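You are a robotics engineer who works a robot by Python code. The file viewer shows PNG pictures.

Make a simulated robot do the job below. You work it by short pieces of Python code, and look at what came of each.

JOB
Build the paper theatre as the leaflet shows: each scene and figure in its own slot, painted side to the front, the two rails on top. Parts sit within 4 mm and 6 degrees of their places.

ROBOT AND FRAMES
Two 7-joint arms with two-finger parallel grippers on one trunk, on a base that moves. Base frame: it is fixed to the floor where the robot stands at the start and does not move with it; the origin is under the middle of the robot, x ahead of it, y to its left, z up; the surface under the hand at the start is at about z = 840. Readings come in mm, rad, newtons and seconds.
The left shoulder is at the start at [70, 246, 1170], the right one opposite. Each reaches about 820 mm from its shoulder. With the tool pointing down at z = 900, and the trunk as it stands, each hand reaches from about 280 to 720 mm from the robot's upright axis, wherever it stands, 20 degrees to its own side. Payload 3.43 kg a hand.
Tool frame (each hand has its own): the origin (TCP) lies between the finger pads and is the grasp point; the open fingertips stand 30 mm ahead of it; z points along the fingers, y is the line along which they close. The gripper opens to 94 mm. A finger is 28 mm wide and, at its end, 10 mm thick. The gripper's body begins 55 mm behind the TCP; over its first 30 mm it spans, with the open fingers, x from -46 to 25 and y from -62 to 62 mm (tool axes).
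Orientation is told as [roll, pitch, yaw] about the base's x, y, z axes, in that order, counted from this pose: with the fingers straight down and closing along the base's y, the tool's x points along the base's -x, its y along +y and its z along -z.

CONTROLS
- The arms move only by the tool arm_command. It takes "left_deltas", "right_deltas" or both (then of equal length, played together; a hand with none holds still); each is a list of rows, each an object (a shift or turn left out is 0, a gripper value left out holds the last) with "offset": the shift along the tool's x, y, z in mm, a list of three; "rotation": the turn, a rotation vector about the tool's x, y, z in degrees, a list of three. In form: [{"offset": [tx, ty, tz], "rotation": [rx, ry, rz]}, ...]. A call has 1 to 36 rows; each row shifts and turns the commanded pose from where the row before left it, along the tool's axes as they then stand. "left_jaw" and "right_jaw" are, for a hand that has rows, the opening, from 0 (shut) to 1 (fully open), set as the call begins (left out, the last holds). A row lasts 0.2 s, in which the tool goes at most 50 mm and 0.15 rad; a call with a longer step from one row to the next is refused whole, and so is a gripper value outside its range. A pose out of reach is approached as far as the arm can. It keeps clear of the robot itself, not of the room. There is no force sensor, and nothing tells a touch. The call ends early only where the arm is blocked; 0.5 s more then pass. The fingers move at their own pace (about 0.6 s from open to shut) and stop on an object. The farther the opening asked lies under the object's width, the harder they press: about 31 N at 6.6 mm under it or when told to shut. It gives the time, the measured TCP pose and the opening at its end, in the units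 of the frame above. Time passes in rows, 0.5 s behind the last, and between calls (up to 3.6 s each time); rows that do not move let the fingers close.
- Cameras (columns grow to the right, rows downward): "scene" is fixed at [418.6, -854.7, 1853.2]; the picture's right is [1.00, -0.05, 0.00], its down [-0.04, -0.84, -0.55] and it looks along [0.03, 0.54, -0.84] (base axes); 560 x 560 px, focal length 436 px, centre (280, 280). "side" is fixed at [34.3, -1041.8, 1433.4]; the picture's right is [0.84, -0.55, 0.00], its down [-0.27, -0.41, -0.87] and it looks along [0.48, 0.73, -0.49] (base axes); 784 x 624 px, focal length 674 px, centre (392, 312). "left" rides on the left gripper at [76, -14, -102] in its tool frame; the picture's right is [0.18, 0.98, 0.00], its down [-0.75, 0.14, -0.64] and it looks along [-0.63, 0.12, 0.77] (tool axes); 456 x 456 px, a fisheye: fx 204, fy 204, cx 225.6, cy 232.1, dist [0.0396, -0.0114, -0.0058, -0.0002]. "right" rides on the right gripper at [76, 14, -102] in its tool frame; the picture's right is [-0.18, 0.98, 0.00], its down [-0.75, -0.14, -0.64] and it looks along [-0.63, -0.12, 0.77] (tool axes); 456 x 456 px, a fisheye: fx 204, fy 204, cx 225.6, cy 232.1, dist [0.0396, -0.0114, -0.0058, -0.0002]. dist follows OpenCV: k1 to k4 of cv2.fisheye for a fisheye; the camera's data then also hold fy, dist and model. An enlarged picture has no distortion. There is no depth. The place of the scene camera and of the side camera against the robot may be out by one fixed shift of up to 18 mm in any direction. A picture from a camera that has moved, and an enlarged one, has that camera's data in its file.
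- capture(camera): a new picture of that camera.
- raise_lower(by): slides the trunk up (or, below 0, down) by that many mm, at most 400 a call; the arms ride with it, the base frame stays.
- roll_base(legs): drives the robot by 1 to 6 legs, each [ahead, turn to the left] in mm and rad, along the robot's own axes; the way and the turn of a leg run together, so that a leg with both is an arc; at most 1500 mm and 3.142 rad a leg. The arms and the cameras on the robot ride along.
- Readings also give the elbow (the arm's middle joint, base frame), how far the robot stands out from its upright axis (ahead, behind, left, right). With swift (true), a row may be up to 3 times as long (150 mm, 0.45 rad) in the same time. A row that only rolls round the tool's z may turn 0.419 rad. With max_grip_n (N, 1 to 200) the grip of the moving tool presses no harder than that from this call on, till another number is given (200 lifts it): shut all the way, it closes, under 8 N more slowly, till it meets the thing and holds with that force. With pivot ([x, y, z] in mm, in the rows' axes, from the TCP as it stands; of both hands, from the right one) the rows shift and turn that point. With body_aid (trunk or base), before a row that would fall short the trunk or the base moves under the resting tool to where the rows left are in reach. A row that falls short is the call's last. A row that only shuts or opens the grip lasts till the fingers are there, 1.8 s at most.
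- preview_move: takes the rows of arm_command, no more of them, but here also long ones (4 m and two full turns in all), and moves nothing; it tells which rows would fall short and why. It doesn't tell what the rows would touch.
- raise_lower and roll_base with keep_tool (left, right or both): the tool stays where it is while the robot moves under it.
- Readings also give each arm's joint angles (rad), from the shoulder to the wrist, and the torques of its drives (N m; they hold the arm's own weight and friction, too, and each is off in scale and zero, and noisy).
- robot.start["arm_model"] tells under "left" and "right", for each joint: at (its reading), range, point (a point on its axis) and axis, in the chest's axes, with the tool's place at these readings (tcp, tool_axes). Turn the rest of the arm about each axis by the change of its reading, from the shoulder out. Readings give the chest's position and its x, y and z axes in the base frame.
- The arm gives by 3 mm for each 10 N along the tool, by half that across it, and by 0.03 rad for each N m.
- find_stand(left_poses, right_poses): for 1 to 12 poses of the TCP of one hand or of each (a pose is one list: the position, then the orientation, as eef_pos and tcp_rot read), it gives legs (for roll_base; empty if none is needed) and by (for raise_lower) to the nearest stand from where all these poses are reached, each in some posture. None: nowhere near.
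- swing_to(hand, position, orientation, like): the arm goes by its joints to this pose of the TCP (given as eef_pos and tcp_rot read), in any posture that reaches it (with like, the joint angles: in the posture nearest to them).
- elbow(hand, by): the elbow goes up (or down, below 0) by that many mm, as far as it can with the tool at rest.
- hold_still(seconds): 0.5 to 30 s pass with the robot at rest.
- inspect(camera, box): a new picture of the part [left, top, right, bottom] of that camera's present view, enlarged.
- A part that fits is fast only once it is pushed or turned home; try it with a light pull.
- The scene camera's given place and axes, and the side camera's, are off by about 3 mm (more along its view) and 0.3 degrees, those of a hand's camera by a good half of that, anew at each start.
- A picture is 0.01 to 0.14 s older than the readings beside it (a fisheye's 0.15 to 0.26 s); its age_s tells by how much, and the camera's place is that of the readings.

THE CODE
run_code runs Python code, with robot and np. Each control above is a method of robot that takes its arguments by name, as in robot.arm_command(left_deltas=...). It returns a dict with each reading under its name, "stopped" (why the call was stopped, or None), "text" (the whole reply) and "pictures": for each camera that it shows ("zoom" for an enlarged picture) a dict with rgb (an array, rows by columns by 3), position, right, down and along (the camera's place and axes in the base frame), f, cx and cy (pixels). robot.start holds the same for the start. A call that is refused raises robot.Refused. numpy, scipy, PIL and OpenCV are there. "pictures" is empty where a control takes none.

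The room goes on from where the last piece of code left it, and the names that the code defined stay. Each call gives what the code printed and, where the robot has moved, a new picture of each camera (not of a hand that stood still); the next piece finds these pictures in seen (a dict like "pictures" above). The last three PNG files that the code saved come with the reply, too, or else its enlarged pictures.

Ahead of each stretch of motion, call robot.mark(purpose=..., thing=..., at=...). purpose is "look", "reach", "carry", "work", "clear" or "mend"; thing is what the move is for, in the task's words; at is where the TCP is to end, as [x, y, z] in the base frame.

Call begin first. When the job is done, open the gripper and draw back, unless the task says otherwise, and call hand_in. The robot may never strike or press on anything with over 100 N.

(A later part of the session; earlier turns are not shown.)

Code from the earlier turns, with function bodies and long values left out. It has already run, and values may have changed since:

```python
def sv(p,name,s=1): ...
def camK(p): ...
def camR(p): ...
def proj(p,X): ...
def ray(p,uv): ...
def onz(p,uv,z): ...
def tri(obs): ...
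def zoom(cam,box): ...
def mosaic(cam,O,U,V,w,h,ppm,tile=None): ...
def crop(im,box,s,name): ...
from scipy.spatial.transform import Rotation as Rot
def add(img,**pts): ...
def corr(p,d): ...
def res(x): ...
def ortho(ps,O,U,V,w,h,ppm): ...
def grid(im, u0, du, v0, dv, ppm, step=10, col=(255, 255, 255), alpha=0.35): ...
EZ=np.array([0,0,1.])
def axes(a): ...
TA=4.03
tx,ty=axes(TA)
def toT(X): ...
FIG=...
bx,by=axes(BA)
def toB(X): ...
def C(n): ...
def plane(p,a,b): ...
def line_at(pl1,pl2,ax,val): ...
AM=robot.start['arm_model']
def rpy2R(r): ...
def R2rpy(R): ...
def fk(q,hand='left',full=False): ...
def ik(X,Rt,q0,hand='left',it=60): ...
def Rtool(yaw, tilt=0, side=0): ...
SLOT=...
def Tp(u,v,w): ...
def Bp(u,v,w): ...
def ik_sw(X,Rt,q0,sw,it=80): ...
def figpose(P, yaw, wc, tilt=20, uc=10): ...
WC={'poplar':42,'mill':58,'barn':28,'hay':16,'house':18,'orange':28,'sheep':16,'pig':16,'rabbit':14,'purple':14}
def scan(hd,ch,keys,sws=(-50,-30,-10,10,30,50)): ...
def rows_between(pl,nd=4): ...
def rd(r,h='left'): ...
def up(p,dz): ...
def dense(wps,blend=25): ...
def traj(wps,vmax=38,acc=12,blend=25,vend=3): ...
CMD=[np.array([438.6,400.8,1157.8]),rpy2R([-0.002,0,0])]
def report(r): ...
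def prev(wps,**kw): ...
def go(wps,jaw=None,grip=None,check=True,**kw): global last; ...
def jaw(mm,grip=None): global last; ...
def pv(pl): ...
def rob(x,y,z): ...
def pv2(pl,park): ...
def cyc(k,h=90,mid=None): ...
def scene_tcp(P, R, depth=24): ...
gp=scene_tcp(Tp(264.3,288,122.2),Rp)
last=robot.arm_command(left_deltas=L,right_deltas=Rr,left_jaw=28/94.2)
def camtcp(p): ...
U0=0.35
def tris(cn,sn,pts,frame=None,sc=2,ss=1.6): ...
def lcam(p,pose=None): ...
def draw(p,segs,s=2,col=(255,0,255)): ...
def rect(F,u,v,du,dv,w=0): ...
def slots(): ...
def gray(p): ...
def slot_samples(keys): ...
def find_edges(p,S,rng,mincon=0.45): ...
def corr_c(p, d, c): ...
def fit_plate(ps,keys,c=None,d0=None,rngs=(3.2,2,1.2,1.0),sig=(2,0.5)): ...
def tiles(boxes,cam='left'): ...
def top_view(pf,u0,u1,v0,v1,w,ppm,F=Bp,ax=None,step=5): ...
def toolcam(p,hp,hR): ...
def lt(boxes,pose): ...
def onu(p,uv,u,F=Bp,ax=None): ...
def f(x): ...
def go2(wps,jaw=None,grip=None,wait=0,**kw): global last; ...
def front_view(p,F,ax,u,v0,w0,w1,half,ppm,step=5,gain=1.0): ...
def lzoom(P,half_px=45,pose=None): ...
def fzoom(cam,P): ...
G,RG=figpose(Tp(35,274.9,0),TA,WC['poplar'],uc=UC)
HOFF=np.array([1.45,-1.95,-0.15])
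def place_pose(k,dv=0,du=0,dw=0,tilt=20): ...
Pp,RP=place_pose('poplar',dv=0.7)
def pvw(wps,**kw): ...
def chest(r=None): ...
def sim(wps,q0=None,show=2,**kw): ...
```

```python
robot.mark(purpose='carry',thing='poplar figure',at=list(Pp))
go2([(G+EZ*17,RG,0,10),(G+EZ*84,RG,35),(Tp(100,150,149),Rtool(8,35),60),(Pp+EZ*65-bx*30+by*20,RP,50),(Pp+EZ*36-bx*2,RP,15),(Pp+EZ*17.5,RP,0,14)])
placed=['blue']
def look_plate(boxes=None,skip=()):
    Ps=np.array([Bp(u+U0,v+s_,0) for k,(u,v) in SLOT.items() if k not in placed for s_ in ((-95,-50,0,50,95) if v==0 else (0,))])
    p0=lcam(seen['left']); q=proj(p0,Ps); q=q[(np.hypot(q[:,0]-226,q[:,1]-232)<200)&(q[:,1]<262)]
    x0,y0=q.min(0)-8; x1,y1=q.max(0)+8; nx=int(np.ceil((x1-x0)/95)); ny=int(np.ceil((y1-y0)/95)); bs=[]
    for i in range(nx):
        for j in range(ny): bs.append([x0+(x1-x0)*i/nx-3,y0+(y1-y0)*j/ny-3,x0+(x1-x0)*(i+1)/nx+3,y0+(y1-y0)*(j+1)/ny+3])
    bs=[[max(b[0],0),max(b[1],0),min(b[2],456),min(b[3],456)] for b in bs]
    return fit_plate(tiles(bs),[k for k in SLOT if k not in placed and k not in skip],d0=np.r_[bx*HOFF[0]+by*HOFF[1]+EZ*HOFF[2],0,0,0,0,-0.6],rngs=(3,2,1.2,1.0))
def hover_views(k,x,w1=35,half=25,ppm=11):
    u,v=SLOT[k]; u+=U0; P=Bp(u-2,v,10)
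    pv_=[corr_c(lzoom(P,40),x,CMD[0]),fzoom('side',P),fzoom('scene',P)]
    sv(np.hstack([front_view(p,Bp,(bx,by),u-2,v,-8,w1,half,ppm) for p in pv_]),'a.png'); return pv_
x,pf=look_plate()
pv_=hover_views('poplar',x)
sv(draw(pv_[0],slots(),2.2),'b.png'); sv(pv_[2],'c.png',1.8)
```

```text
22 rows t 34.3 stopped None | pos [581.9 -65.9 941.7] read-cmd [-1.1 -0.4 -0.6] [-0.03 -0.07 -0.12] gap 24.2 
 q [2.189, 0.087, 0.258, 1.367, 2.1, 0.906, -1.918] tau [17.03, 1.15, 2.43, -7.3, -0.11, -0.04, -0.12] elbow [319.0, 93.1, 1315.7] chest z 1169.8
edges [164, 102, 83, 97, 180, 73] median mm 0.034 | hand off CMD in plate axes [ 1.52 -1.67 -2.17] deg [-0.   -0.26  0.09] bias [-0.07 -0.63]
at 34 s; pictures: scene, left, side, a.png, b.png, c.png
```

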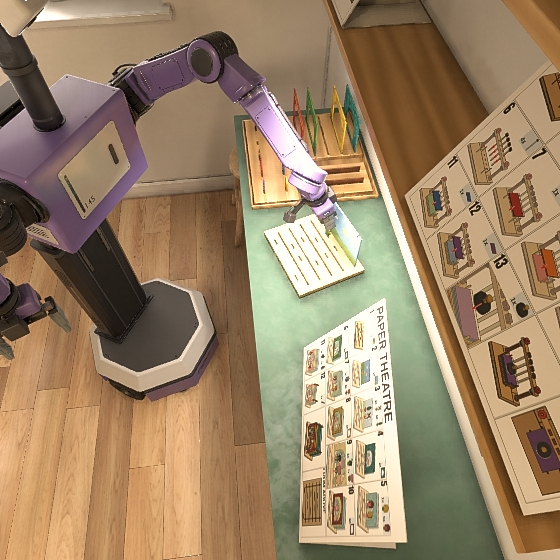

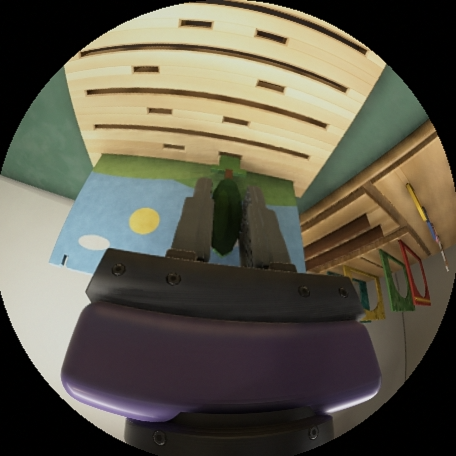

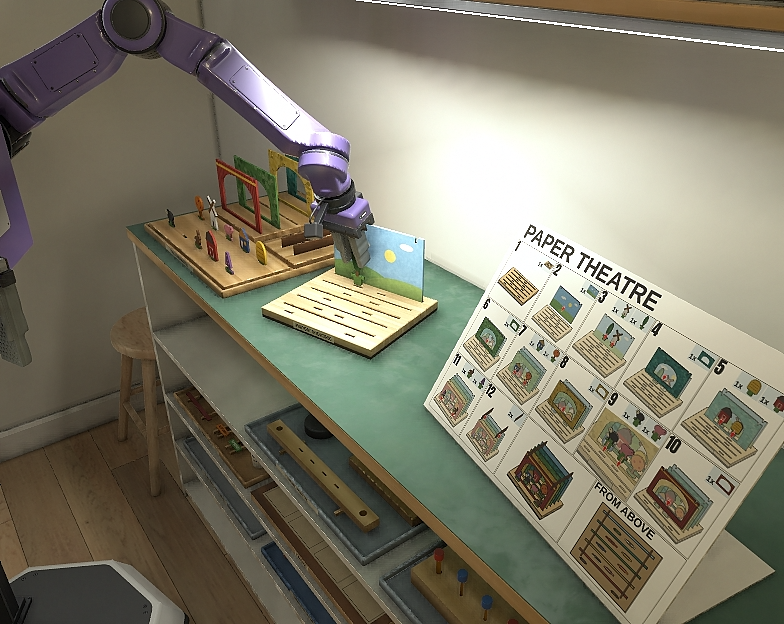

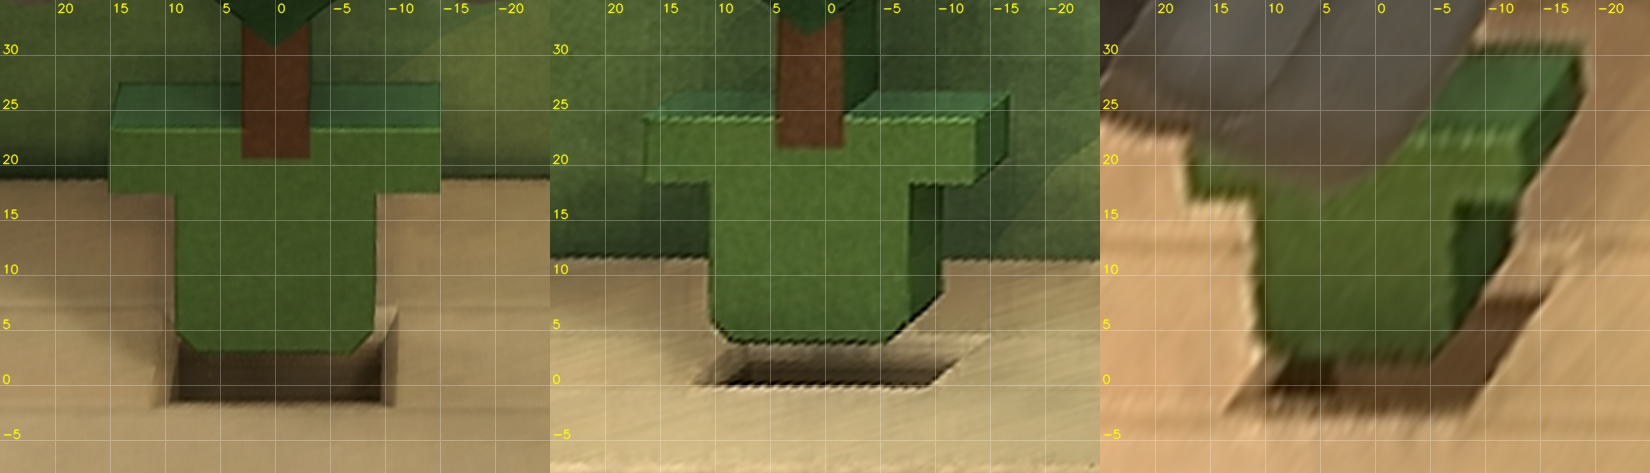

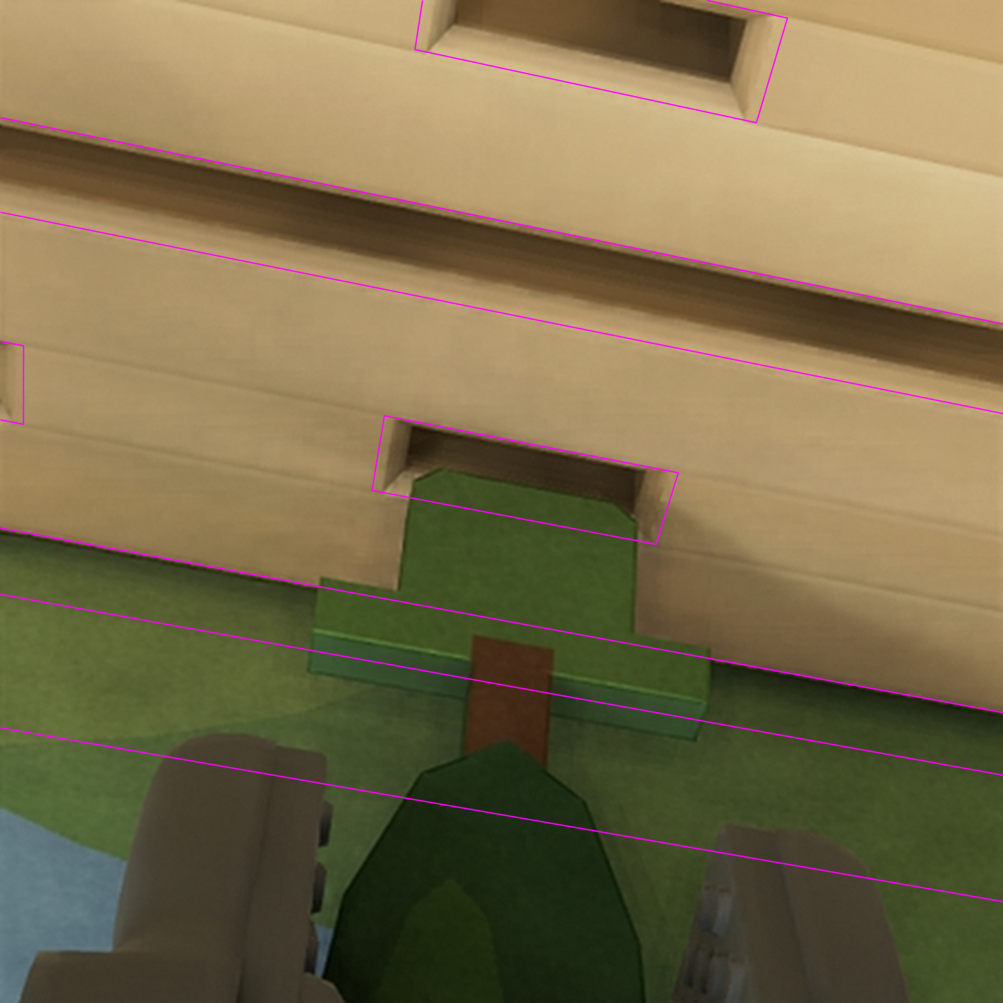

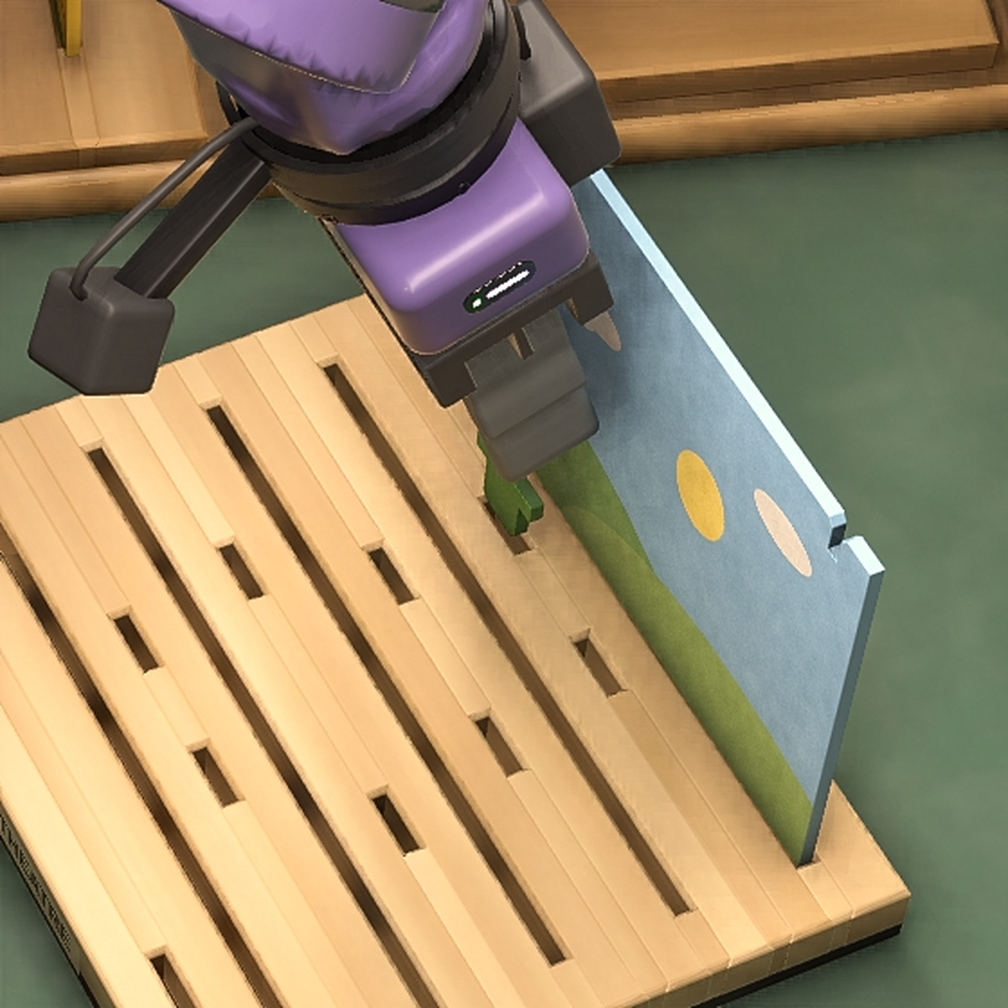

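```python
H0=CMD[0].copy(); x_h=x.copy(); ph_h=pv_[0]
robot.mark(purpose='carry',thing='poplar figure',at=list(H0+bx*1.3+by*0.2-EZ*18))
go2([(H0+bx*1.3+by*0.2-EZ*1.5,RP,1,2),(H0+bx*1.3+by*0.2-EZ*8.5,RP,0,4)])
x,pf=look_plate(skip=['poplar'])
pv_=hover_views('poplar',x)
```

```text
3 rows t 35.3 stopped None | pos [582.6 -66.1 934.4] read-cmd [-1.5 -1.2  0.6] [ 0.07 -0.03 -0.08] gap 24.2 
 q [2.166, 0.086, 0.257, 1.354, 2.093, 0.897, -1.908] tau [17.33, 1.17, 2.01, -6.67, -0.12, -0.18, -0.08] elbow [321.1, 93.7, 1309.5] chest z 1169.8
edges [160, 106, 83, 87, 179, 75] median mm 0.033 | hand off CMD in plate axes [ 1.42 -1.86  0.09] deg [-0.   -0.23  0.16] bias [-0.08 -0.64]
at 35 s; pictures: scene, left, side, a.png
```

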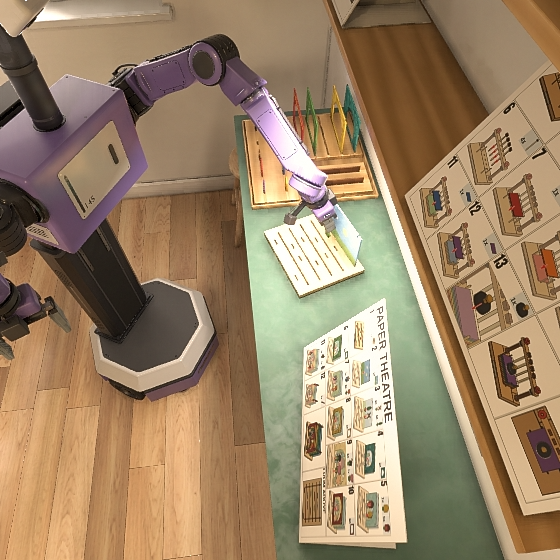

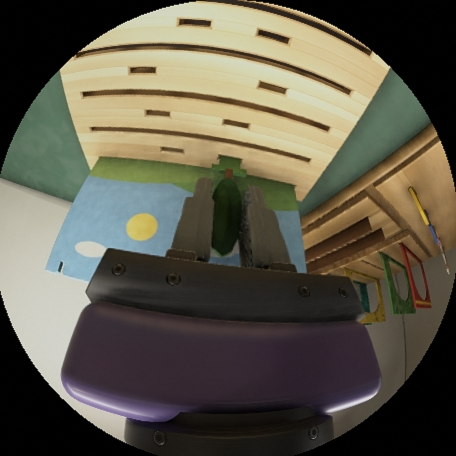

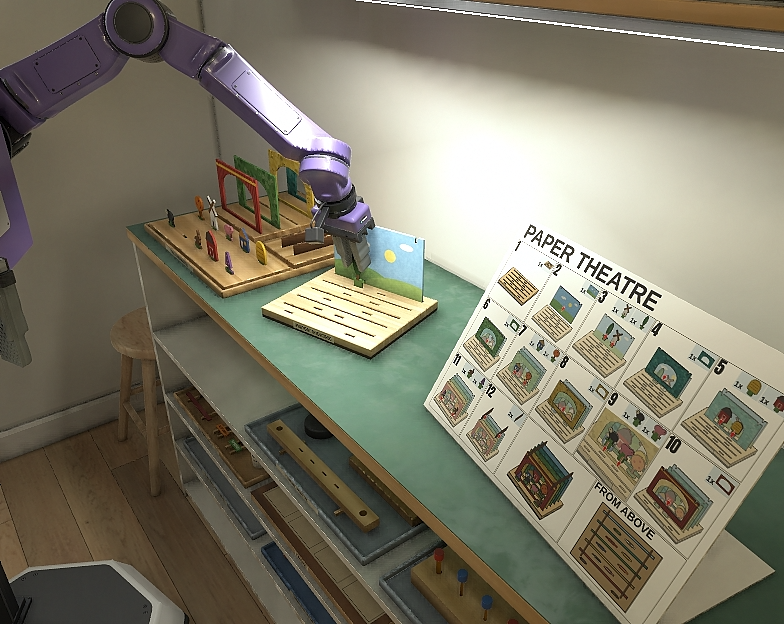

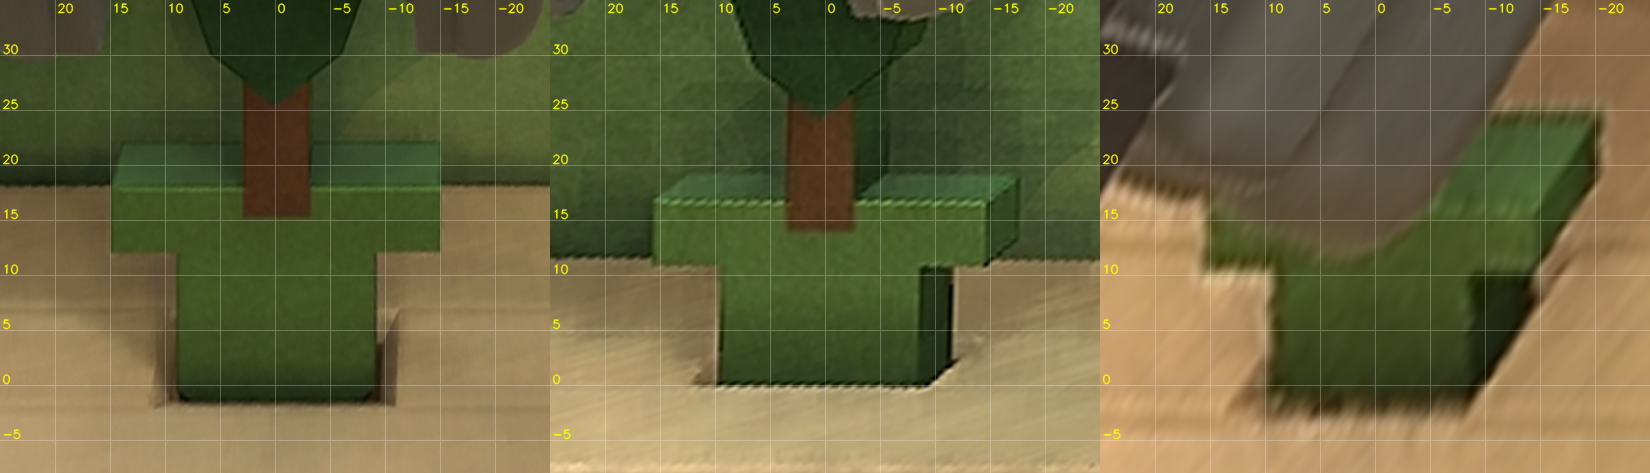

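```python
def go2(wps,jaw=None,grip=None,wait=0,settle=0,**kw):
    global last
    pl=traj([tuple(CMD)]+list(wps),**kw); z=[{'offset':[0.,0.,0.]}]; rows=z*wait+rows_between(pl)+z*settle
    assert len(rows)<=36,len(rows)
    t=robot.preview_move(left_deltas=rows)['text']
    if not t.startswith('every row'): print('NOT MOVED:',t); raise RuntimeError('preview')
    a={}
    if jaw is not None: a['left_jaw']=jaw/94.2
    if grip is not None: a['max_grip_n']=grip
    r=robot.arm_command(left_deltas=rows,**a); CMD[0],CMD[1]=pl[-1][0].copy(),pl[-1][1].copy(); last=r
    print(len(rows),'rows',end=' '); report(r)
    if r['stopped']: print(r['text']); raise RuntimeError('stopped')
    return r
robot.mark(purpose='carry',thing='poplar figure',at=list(CMD[0]-EZ*9.8))
go2([(CMD[0]-EZ*9.8,RP,0,5)],settle=1)
x,pf=look_plate(skip=['poplar'])
pv_=hover_views('poplar',x)
```

```text
4 rows t 36.3 stopped None | pos [584.  -65.6 925.8] read-cmd [-0.1 -0.7  1.8] [ 0.07 -0.03 -0.08] gap 24.2 
 q [2.154, 0.072, 0.239, 1.351, 2.117, 0.871, -1.904] tau [17.07, 0.63, 1.85, -7.01, 0.03, -0.18, -0.03] elbow [317.6, 85.8, 1303.7] chest z 1169.7
edges [160, 110, 73, 83, 177, 79] median mm 0.033 | hand off CMD in plate axes [ 1.81 -1.45  0.67] deg [ 0.   -0.26  0.08] bias [-0.07 -0.63]
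at 36 s; pictures: scene, left, side, a.png
```

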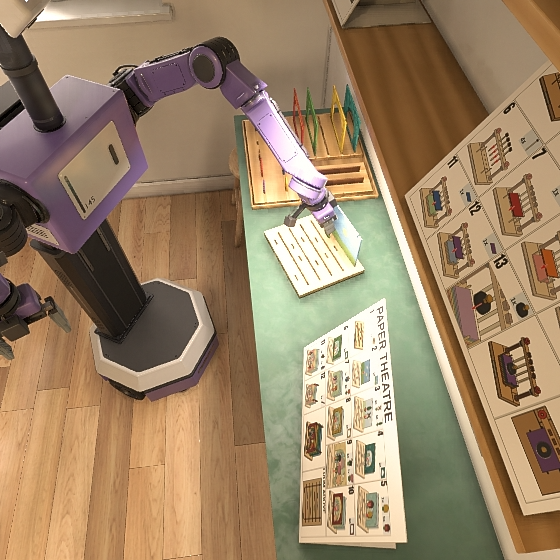

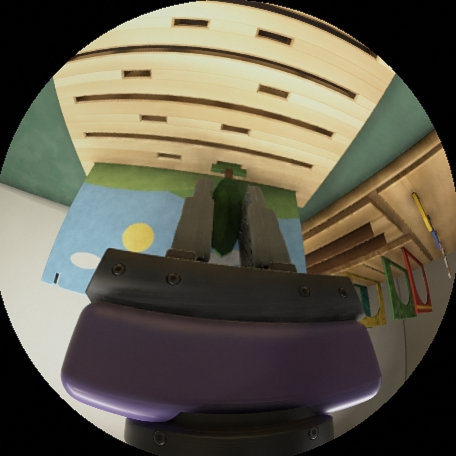

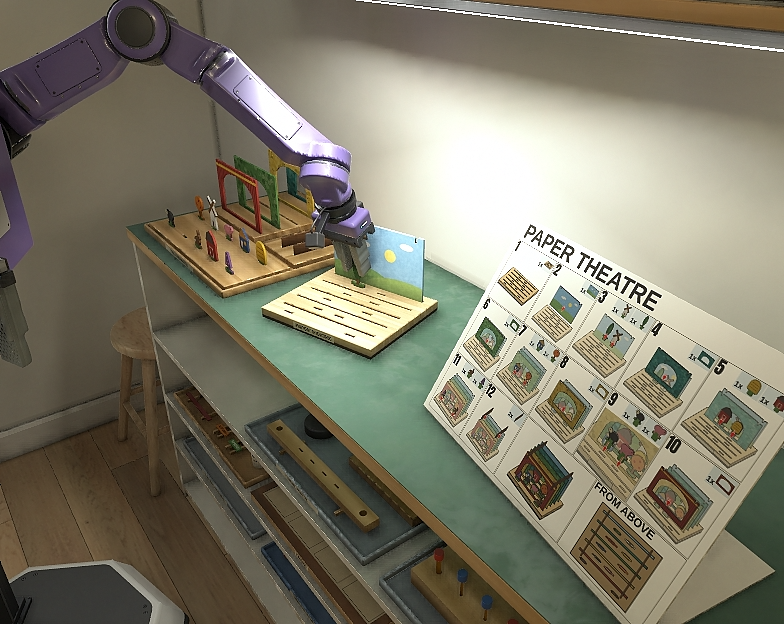

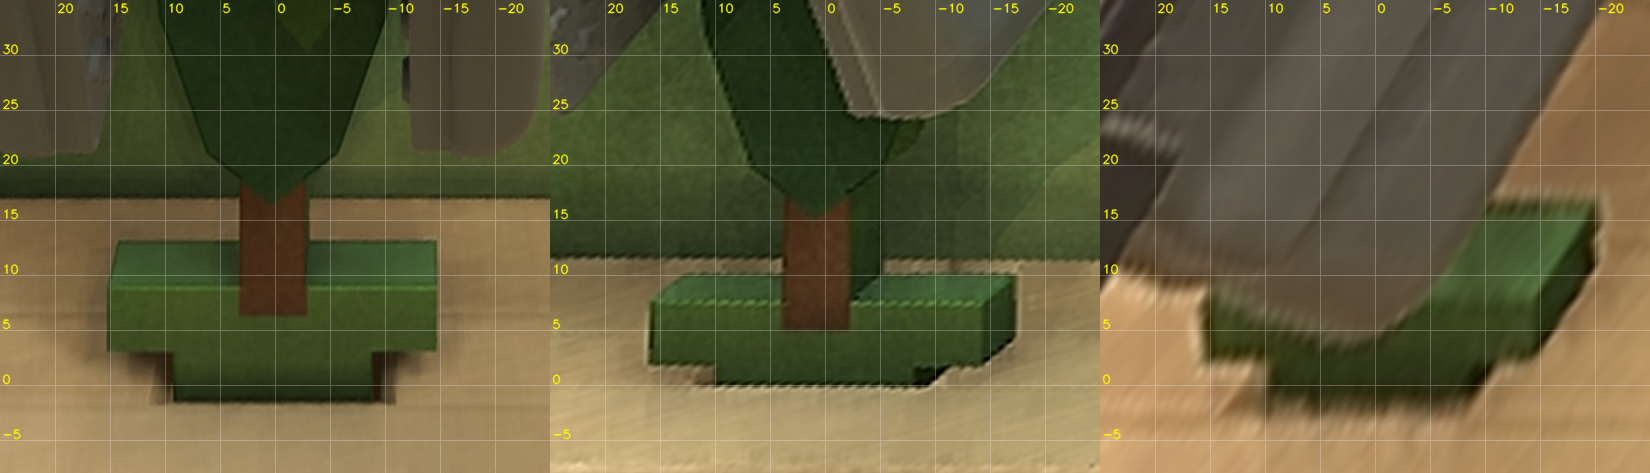

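```python
placed.append('poplar')
TILT={k:20 for k in WC}; TILT['mill']=24; WC['mill']=29; UC=10
def pick_pose(k,dv=0,du=0): 
    u,v=FIG[k]; return figpose(Tp(u+du,v+dv,0),TA,WC[k],tilt=TILT[k],uc=UC)
G,RG=pick_pose('mill')
w=[(CMD[0]-CMD[1][:,2]*45+EZ*5,CMD[1],20,20),(Bp(-10,70,150),Rtool(18,26),50),(Tp(80,160,150),Rtool(8,33),60),(G-RG[:,2]*75,RG,30),(G-RG[:,2]*20,RG,0,18)]
print(pvw(w)); sim(w,show=3)
```

```text
(21, 'every row is in reach')
1 [ 2.17  0.08  0.24  1.36  2.12  0.89 -1.92] elbow(chest) [325. 261. 140.]
4 [ 2.37  0.06  0.25  1.55  2.11  0.89 -1.87] elbow(chest) [293. 256. 187.]
7 [ 2.64  0.06  0.16  1.93  2.02  0.69 -1.7 ] elbow(chest) [236. 258. 239.]
10 [ 2.84  0.09 -0.11  2.24  1.85  0.39 -1.59] elbow(chest) [185. 276. 266.]
13 [ 2.76 -0.22 -0.57  2.42  1.95 -0.31 -1.49] elbow(chest) [198. 198. 257.]
16 [ 2.69  0.   -0.92  2.37  1.75 -0.53 -1.59] elbow(chest) [214. 271. 252.]
19 [ 2.59  0.19 -0.97  2.25  1.74 -0.56 -1.68] elbow(chest) [231. 324. 230.]
21 [ 2.53  0.26 -0.92  2.2   1.83 -0.53 -1.78] elbow(chest) [241. 342. 215.]
at 36 s; pictures: scene, side
```

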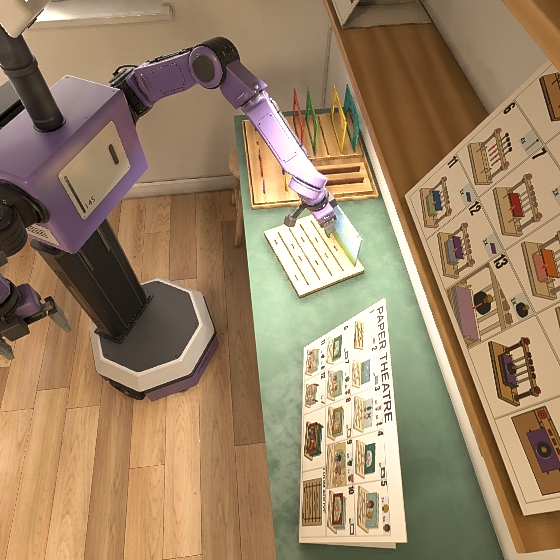

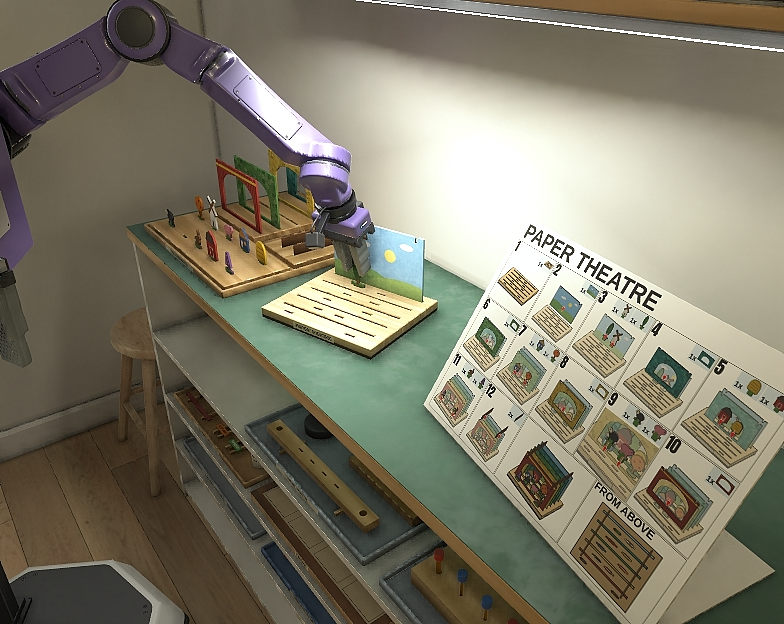

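```python
robot.mark(purpose='clear',thing='poplar figure',at=list(w[0][0]))
go2(w,jaw=54,wait=2,settle=1)
def tray_view(k,w1=70,half=35,ppm=10):
    u,v=FIG[k]; pz=lzoom(Tp(u-2,v,w1/2-8),58); im=front_view(pz,Tp,(tx,ty),u-2,v,-8,w1,half,ppm,gain=1.4); return im
pb=fzoom('side',Bp(60,30,30))
sv(np.hstack([tray_view('mill',80),front_view(pb,Bp,(bx,by),60.35,30,-8,80,25,10)]),'a.png')
```

```text
24 rows t 41.8 stopped None | pos [447.7 356.9 927.6] read-cmd [-0.5 -0.3  0.6] [-0.36 -0.03 -0.01] gap 54.1 
 q [2.546, 0.262, -0.918, 2.203, 1.831, -0.524, -1.787] tau [7.95, -6.27, -2.35, -4.41, 0.38, -0.09, -0.13] elbow [279.9, 201.4, 1384.1] chest z 1169.5
at 42 s; pictures: scene, left, side, a.png
```

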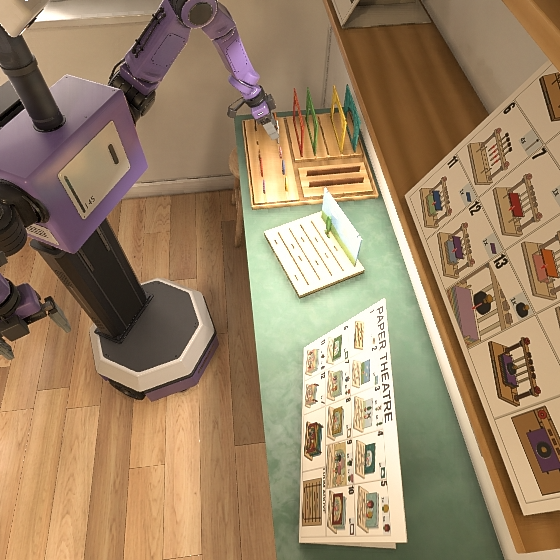

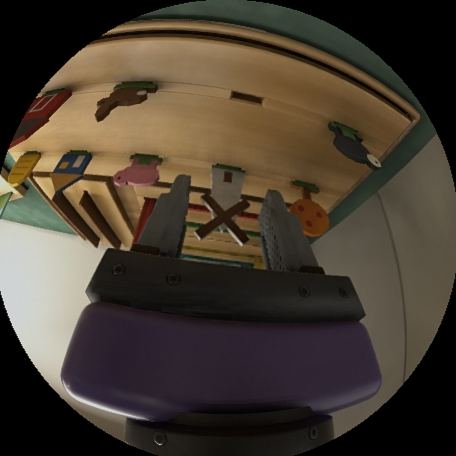

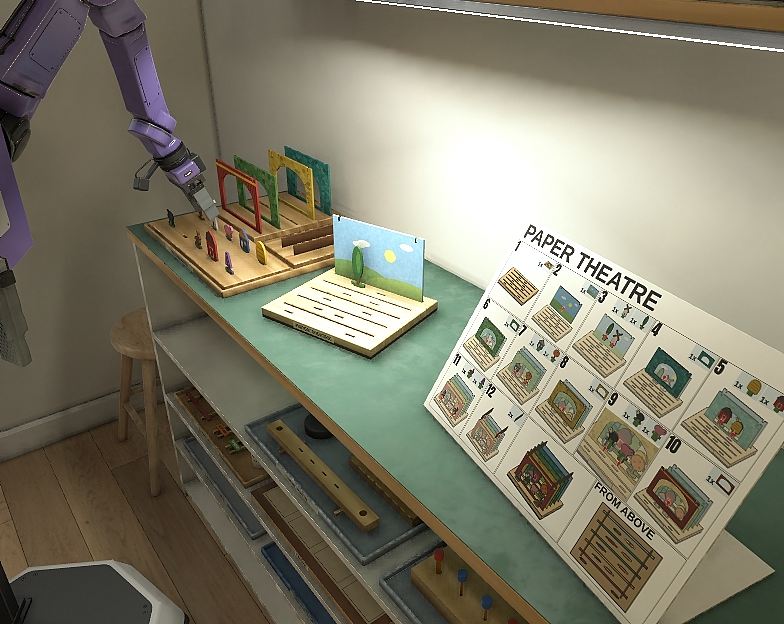

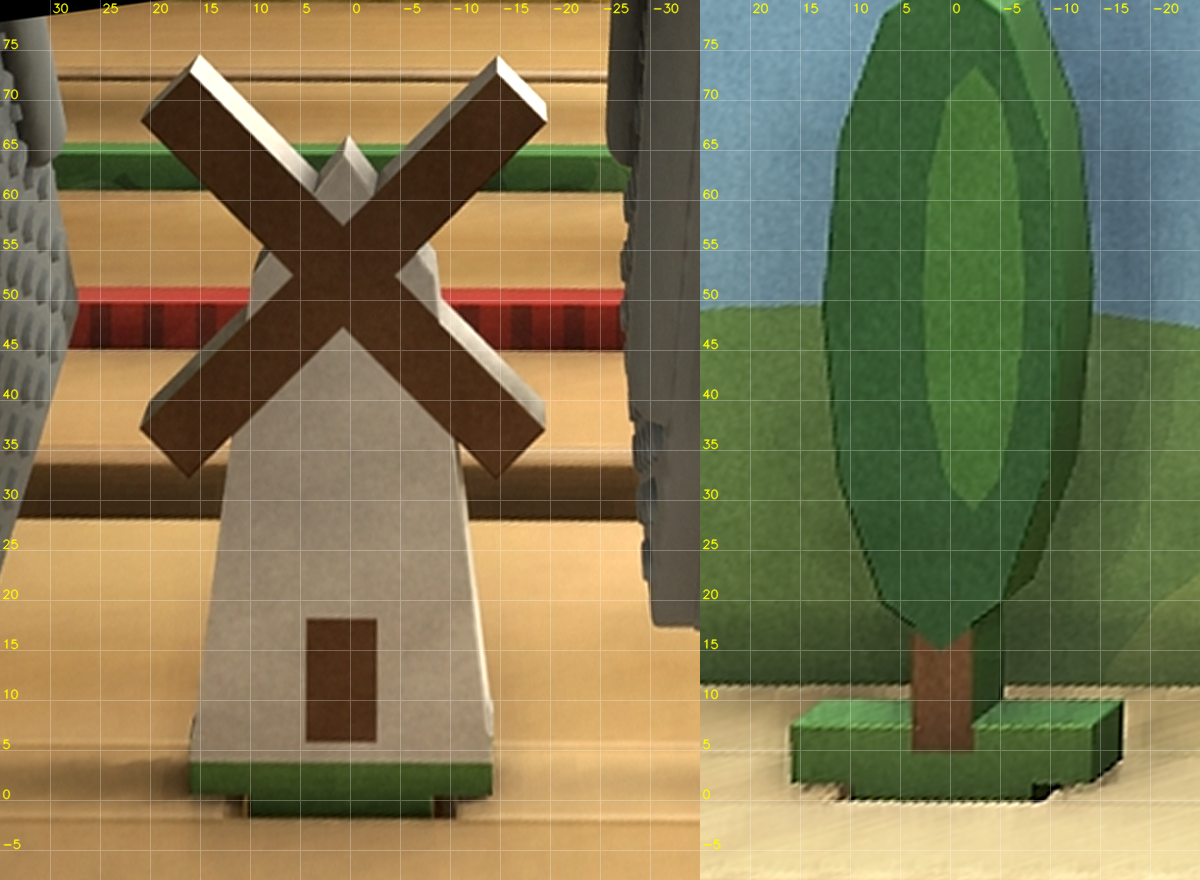

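```python
def still():
    global last
    last=robot.hold_still(seconds=0.5); seen['left']=robot.capture(camera='left')['pictures']['left']
G,RG=pick_pose('mill',dv=0.8)
robot.mark(purpose='reach',thing='windmill figure',at=list(G))
go2([(G,RG,0,14)])
jaw(0,grip=14)
sv(tray_view('mill',60),'a.png')
Pp,RP=place_pose('mill',dv=0,du=-1.2,tilt=TILT['mill'])
w=[(G+EZ*17,RG,0,10),(G+EZ*78-tx*5,RG,35),(Tp(95,150,135),Rtool(8,36),60),(Bp(10,50,140),Rtool(18,28),50),(Pp+EZ*60-bx*22,RP,30),(Pp+EZ*34-bx*1,RP,12),(Pp+EZ*18.5,RP,0,14)]
print(pvw(w)); sim(w,show=3)
```

```text
3 rows t 42.7 stopped None | pos [456.  357.4 907.4] read-cmd [-0.3 -1.2 -1.3] [-0.36 -0.03 -0.01] gap 54.1 
 q [2.496, 0.312, -0.881, 2.157, 1.899, -0.511, -1.85] tau [8.28, -6.45, -2.35, -4.51, 0.31, -0.06, -0.07] elbow [292.2, 209.6, 1374.8] chest z 1169.5
t 44.0 stopped None | pos [456.2 357.2 907.1] read-cmd [-0.1 -1.4 -1.6] [-0.36 -0.03 -0.01] gap 39.5 
 q [2.494, 0.314, -0.88, 2.157, 1.902, -0.511, -1.852] tau [8.17, -6.06, -2.21, -4.41, 0.35, -0.11, -0.1] elbow [292.2, 209.6, 1374.8] chest z 1169.5
(23, 'every row is in reach')
1 [ 2.51  0.29 -0.89  2.16  1.85 -0.51 -1.8 ] elbow(chest) [244. 352. 208.]
4 [ 2.59  0.17 -0.97  2.2   1.63 -0.57 -1.54] elbow(chest) [231. 318. 231.]
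7 [ 2.68  0.01 -0.85  2.33  1.8  -0.47 -1.61] elbow(chest) [215. 271. 251.]
10 [ 2.67 -0.25 -0.52  2.38  2.27 -0.32 -1.7 ] elbow(chest) [221. 189. 242.]
13 [ 2.71 -0.13 -0.16  2.17  2.18  0.2  -1.67] elbow(chest) [216. 212. 249.]
16 [ 2.56 -0.11  0.07  1.83  2.25  0.58 -1.8 ] elbow(chest) [252. 212. 224.]
19 [ 2.25 -0.14  0.15  1.32  2.31  0.91 -1.96] elbow(chest) [312. 202. 156.]
22 [ 2.08 -0.13  0.13  1.13  2.31  0.93 -2.  ] elbow(chest) [335. 206. 113.]
23 [ 2.06 -0.13  0.13  1.12  2.31  0.92 -1.99] elbow(chest) [337. 206. 108.]
at 44 s; pictures: scene, left, side, a.png
```

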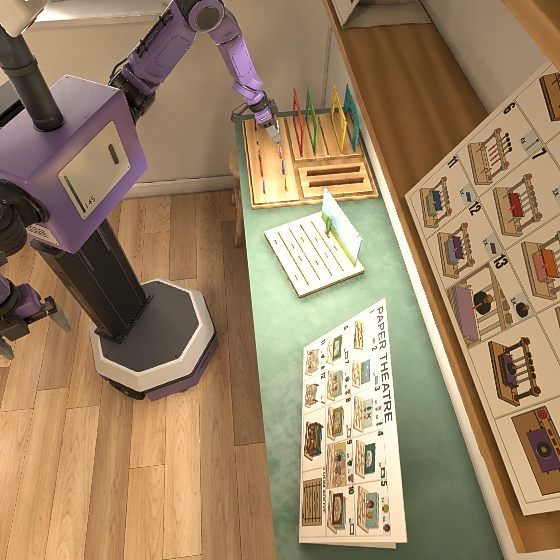

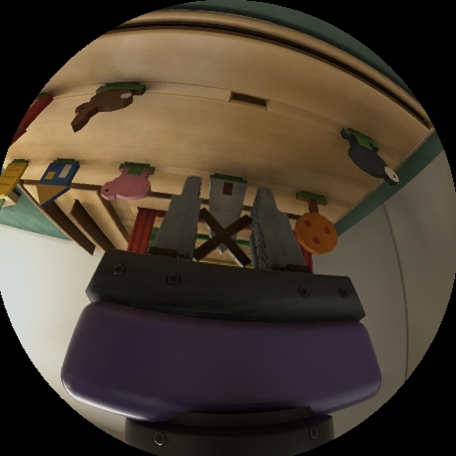

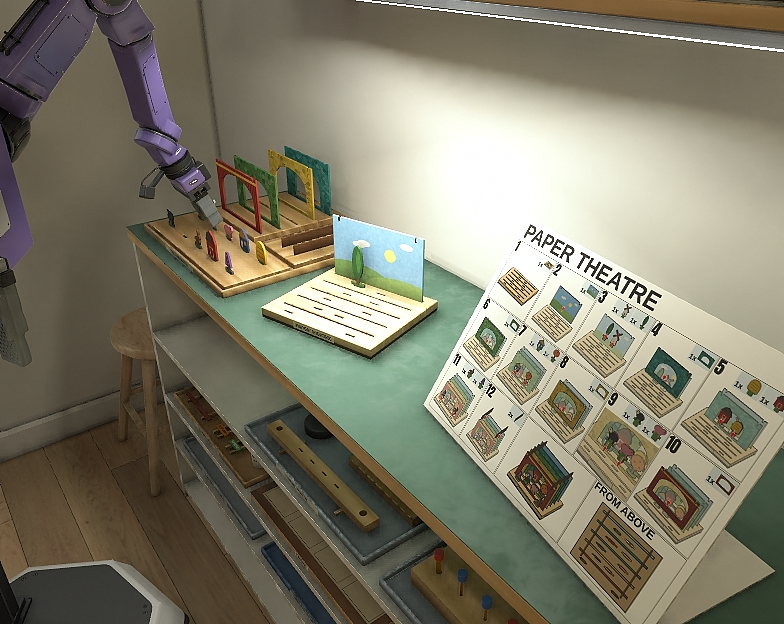

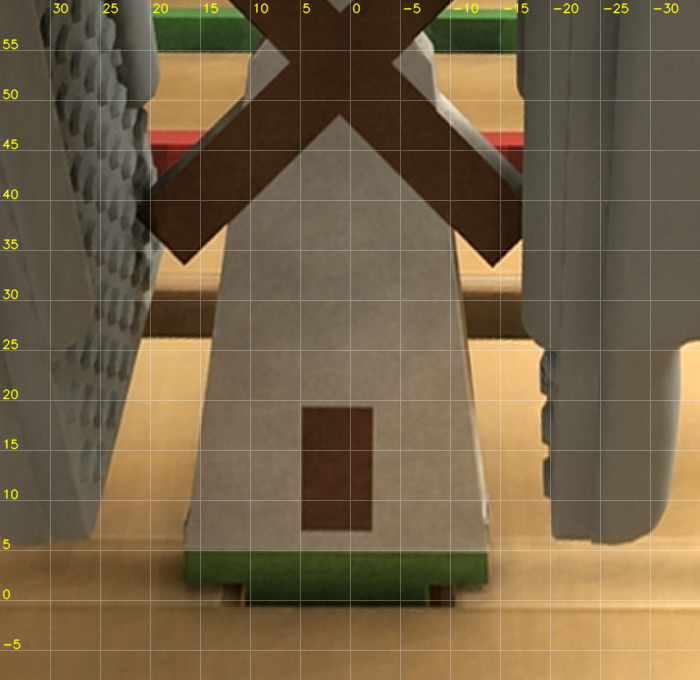

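```python
Pp,RP=place_pose('mill',dv=0.55,du=-1.2,tilt=TILT['mill'])
w=[(G+EZ*17,RG,0,10),(G+EZ*78-tx*5,RG,35),(Tp(95,150,135),Rtool(8,36),60),(Bp(10,50,140),Rtool(18,28),50),(Pp+EZ*60-bx*22,RP,30),(Pp+EZ*34-bx*1,RP,12),(Pp+EZ*18,RP,0,14)]
robot.mark(purpose='carry',thing='windmill figure',at=list(Pp))
go2(w); still()
x,pf=look_plate(skip=['mill'])
pv_=hover_views('mill',x)
```

```text
23 rows t 49.1 stopped None | pos [ 600.1 -115.   929.7] read-cmd [-0.8 -0.8  1.6] [-0.09 -0.05 -0.03] gap 39.5 
 q [2.061, -0.119, 0.145, 1.127, 2.288, 0.92, -1.974] tau [18.33, 1.88, 0.85, -7.64, -0.16, -0.24, -0.04] elbow [304.4, 36.4, 1278.0] chest z 1169.5
edges [71, 24, 67, 59, 219, 119] median mm 0.023 | hand off CMD in plate axes [ 1.83 -1.39 -1.16] deg [-0.16 -0.02  0.13] bias [-0.09 -0.64]
at 50 s; pictures: scene, left, side, a.png
```

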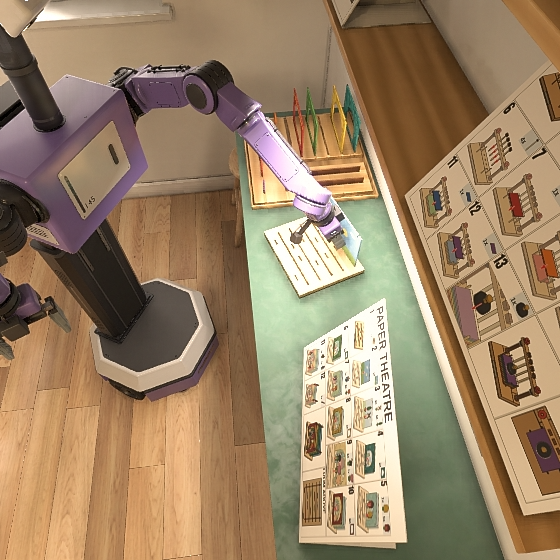

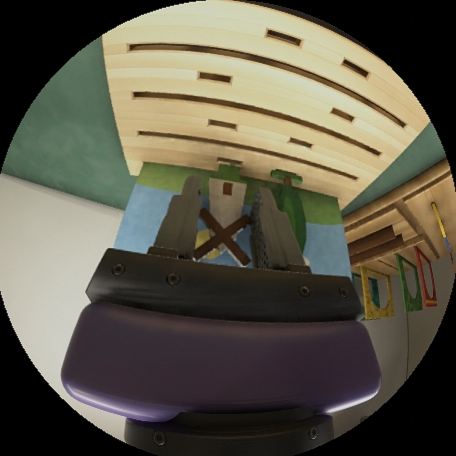

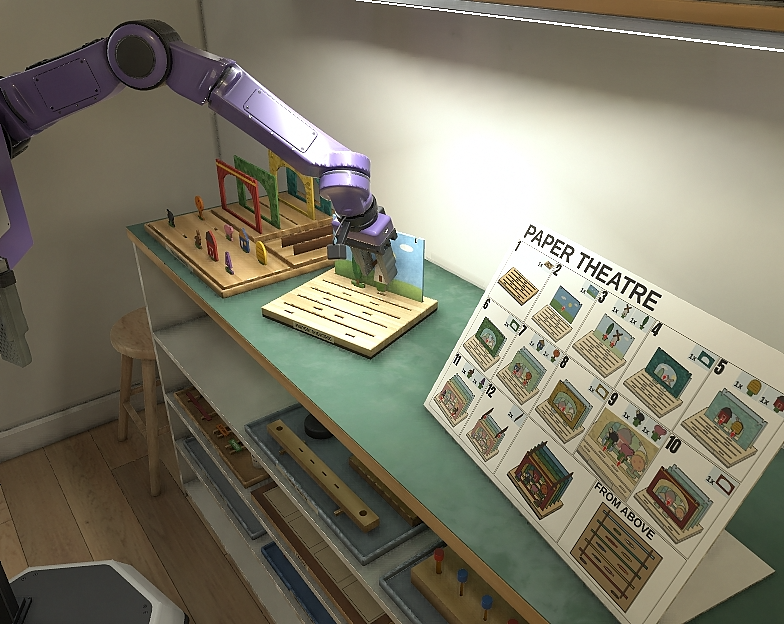

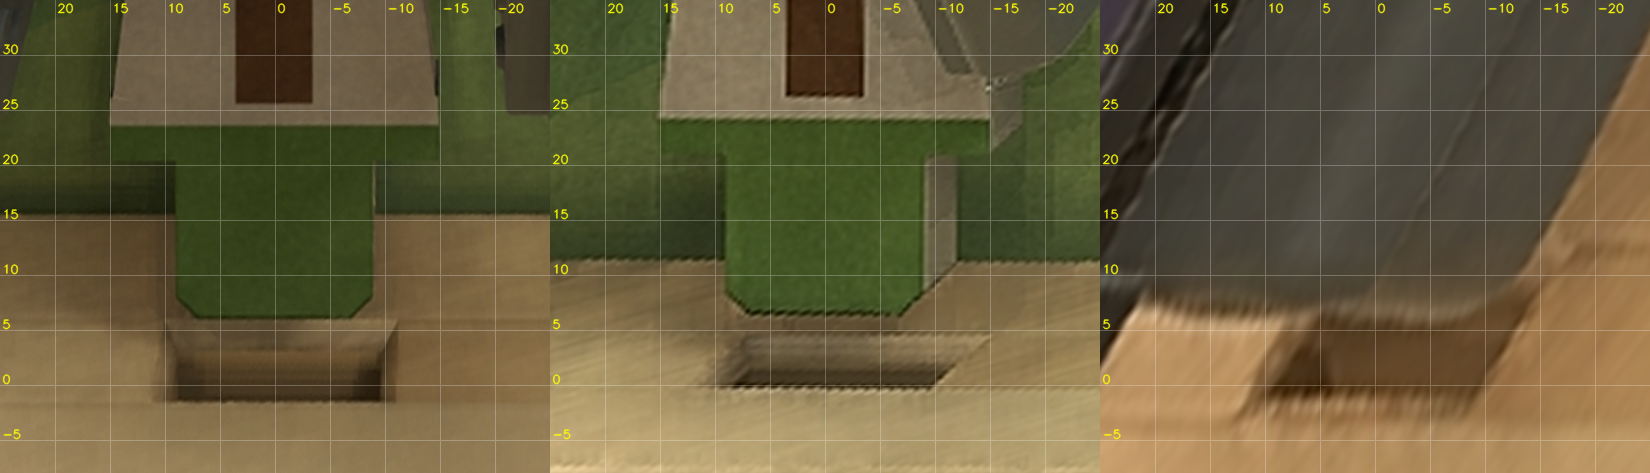

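```python
def insert(k,du,dv,down,name):
    H=CMD[0].copy(); R=CMD[1].copy(); o=bx*du+by*dv
    robot.mark(purpose='carry',thing=name,at=list(H+o-EZ*down))
    go2([(H+o-EZ*2,R,1,3),(H+o-EZ*8,R,0,3.5),(H+o-EZ*down,R,0,6)])
    u,v=SLOT[k]; u+=U0; P=Bp(u-2,v,15)
    sv(front_view(fzoom('side',P),Bp,(bx,by),u-2,v,-8,45,30,10),'a.png')
insert('mill',-0.45,-0.2,19.0,'windmill figure')
```

```text
5 rows t 50.9 stopped None | pos [ 599.7 -115.3  911.5] read-cmd [-0.9 -0.8  2.4] [-0.09 -0.05 -0.03] gap 39.5 
 q [2.025, -0.136, 0.119, 1.112, 2.318, 0.888, -1.963] tau [18.14, 2.04, 0.29, -7.04, -0.22, -0.26, -0.01] elbow [310.0, 30.5, 1268.2] chest z 1168.3
at 51 s; pictures: scene, left, side, a.png
```

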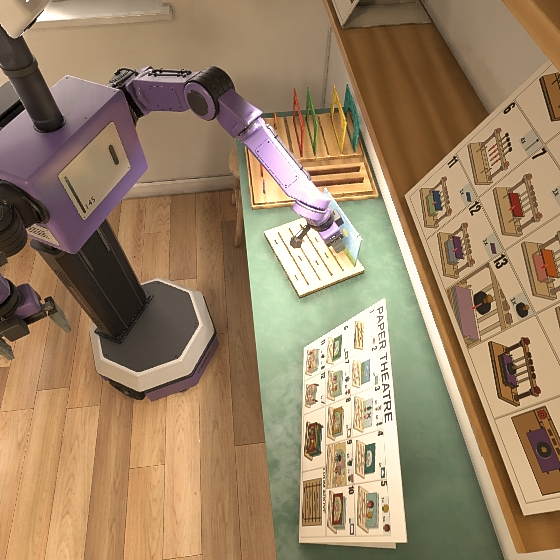

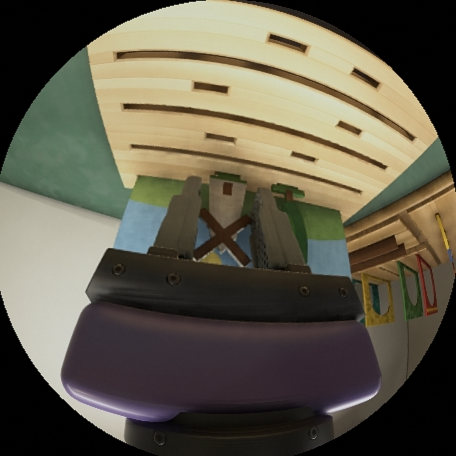

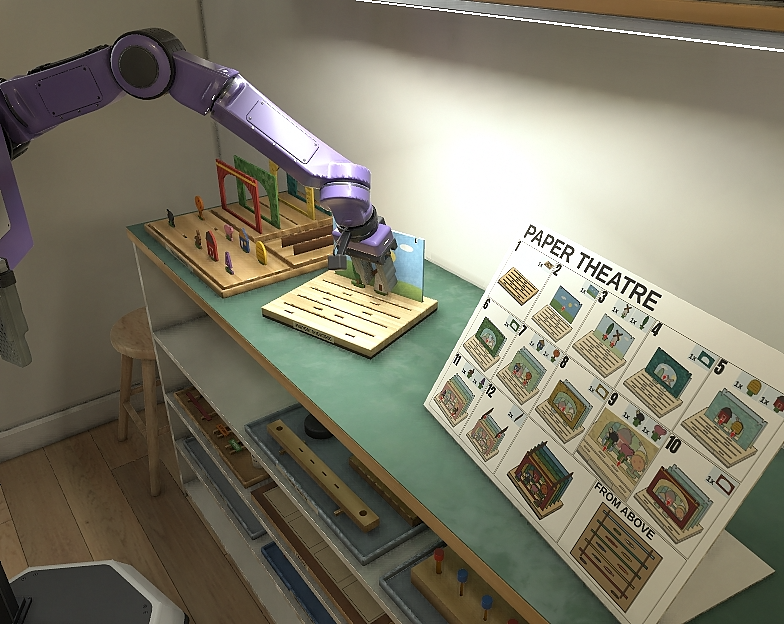

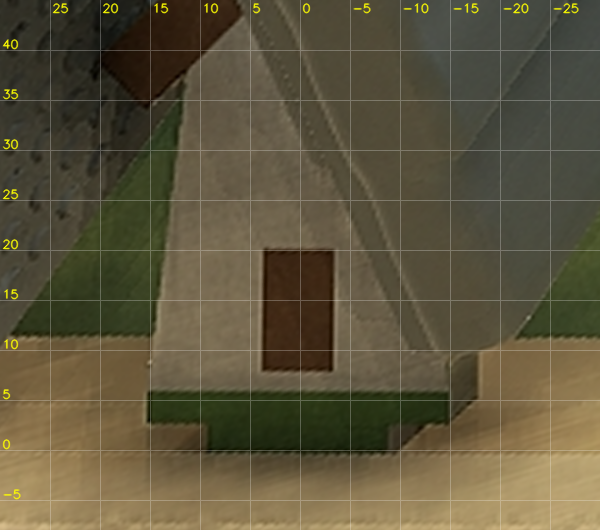

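```python
def arm_world(q,r=None):
    c,Rc=chest(r); x,R,P,A=fk(q,'left',True); return Rc@x+c,Rc@R,P@Rc.T+c,A@Rc.T
def circ(c,a,r,n=24):
    e1=np.cross(a,[0.3,0.5,0.8]); e1/=np.linalg.norm(e1); e2=np.cross(a,e1); return [c+r*(np.cos(t)*e1+np.sin(t)*e2) for t in np.linspace(0,2*np.pi,n+1)]
def wrist_segs(q,tcp,R,r=None,a=(28,50),rad=(42,42)):
    x,_,P,A=arm_world(q,r); W=tcp-R[:,2]*190; a6=A[5]*np.sign(A[5]@(-R[:,2]))
    return [circ(W+a6*ai,a6,ri) for ai,ri in zip(a,rad)]+[[W,W+a6*60],[W,tcp],circ(tcp-R[:,2]*125,R[:,2],35)]
Xt=CMD[0]+bx*0.5-by*1.5
sg=wrist_segs(last['left_joint angles'],Xt,CMD[1]); W=Xt-CMD[1][:,2]*190
sv(draw(fzoom('side',W),sg,1.5),'a.png'); sv(draw(fzoom('scene',W),sg,1.6),'b.png')
r0={'chest position':[-88.7,-0.4,1172.3],'chest axes':last['chest axes']}
sv(draw(C('s_g1'),wrist_segs([2.34,0.707,-0.503,0.902,0.527,-1.513,-1.468],gp+EZ*42,Rtool(TA-90,8),r0),1.6),'c.png')
```

```text
at 51 s; pictures: a.png, b.png, c.png
```

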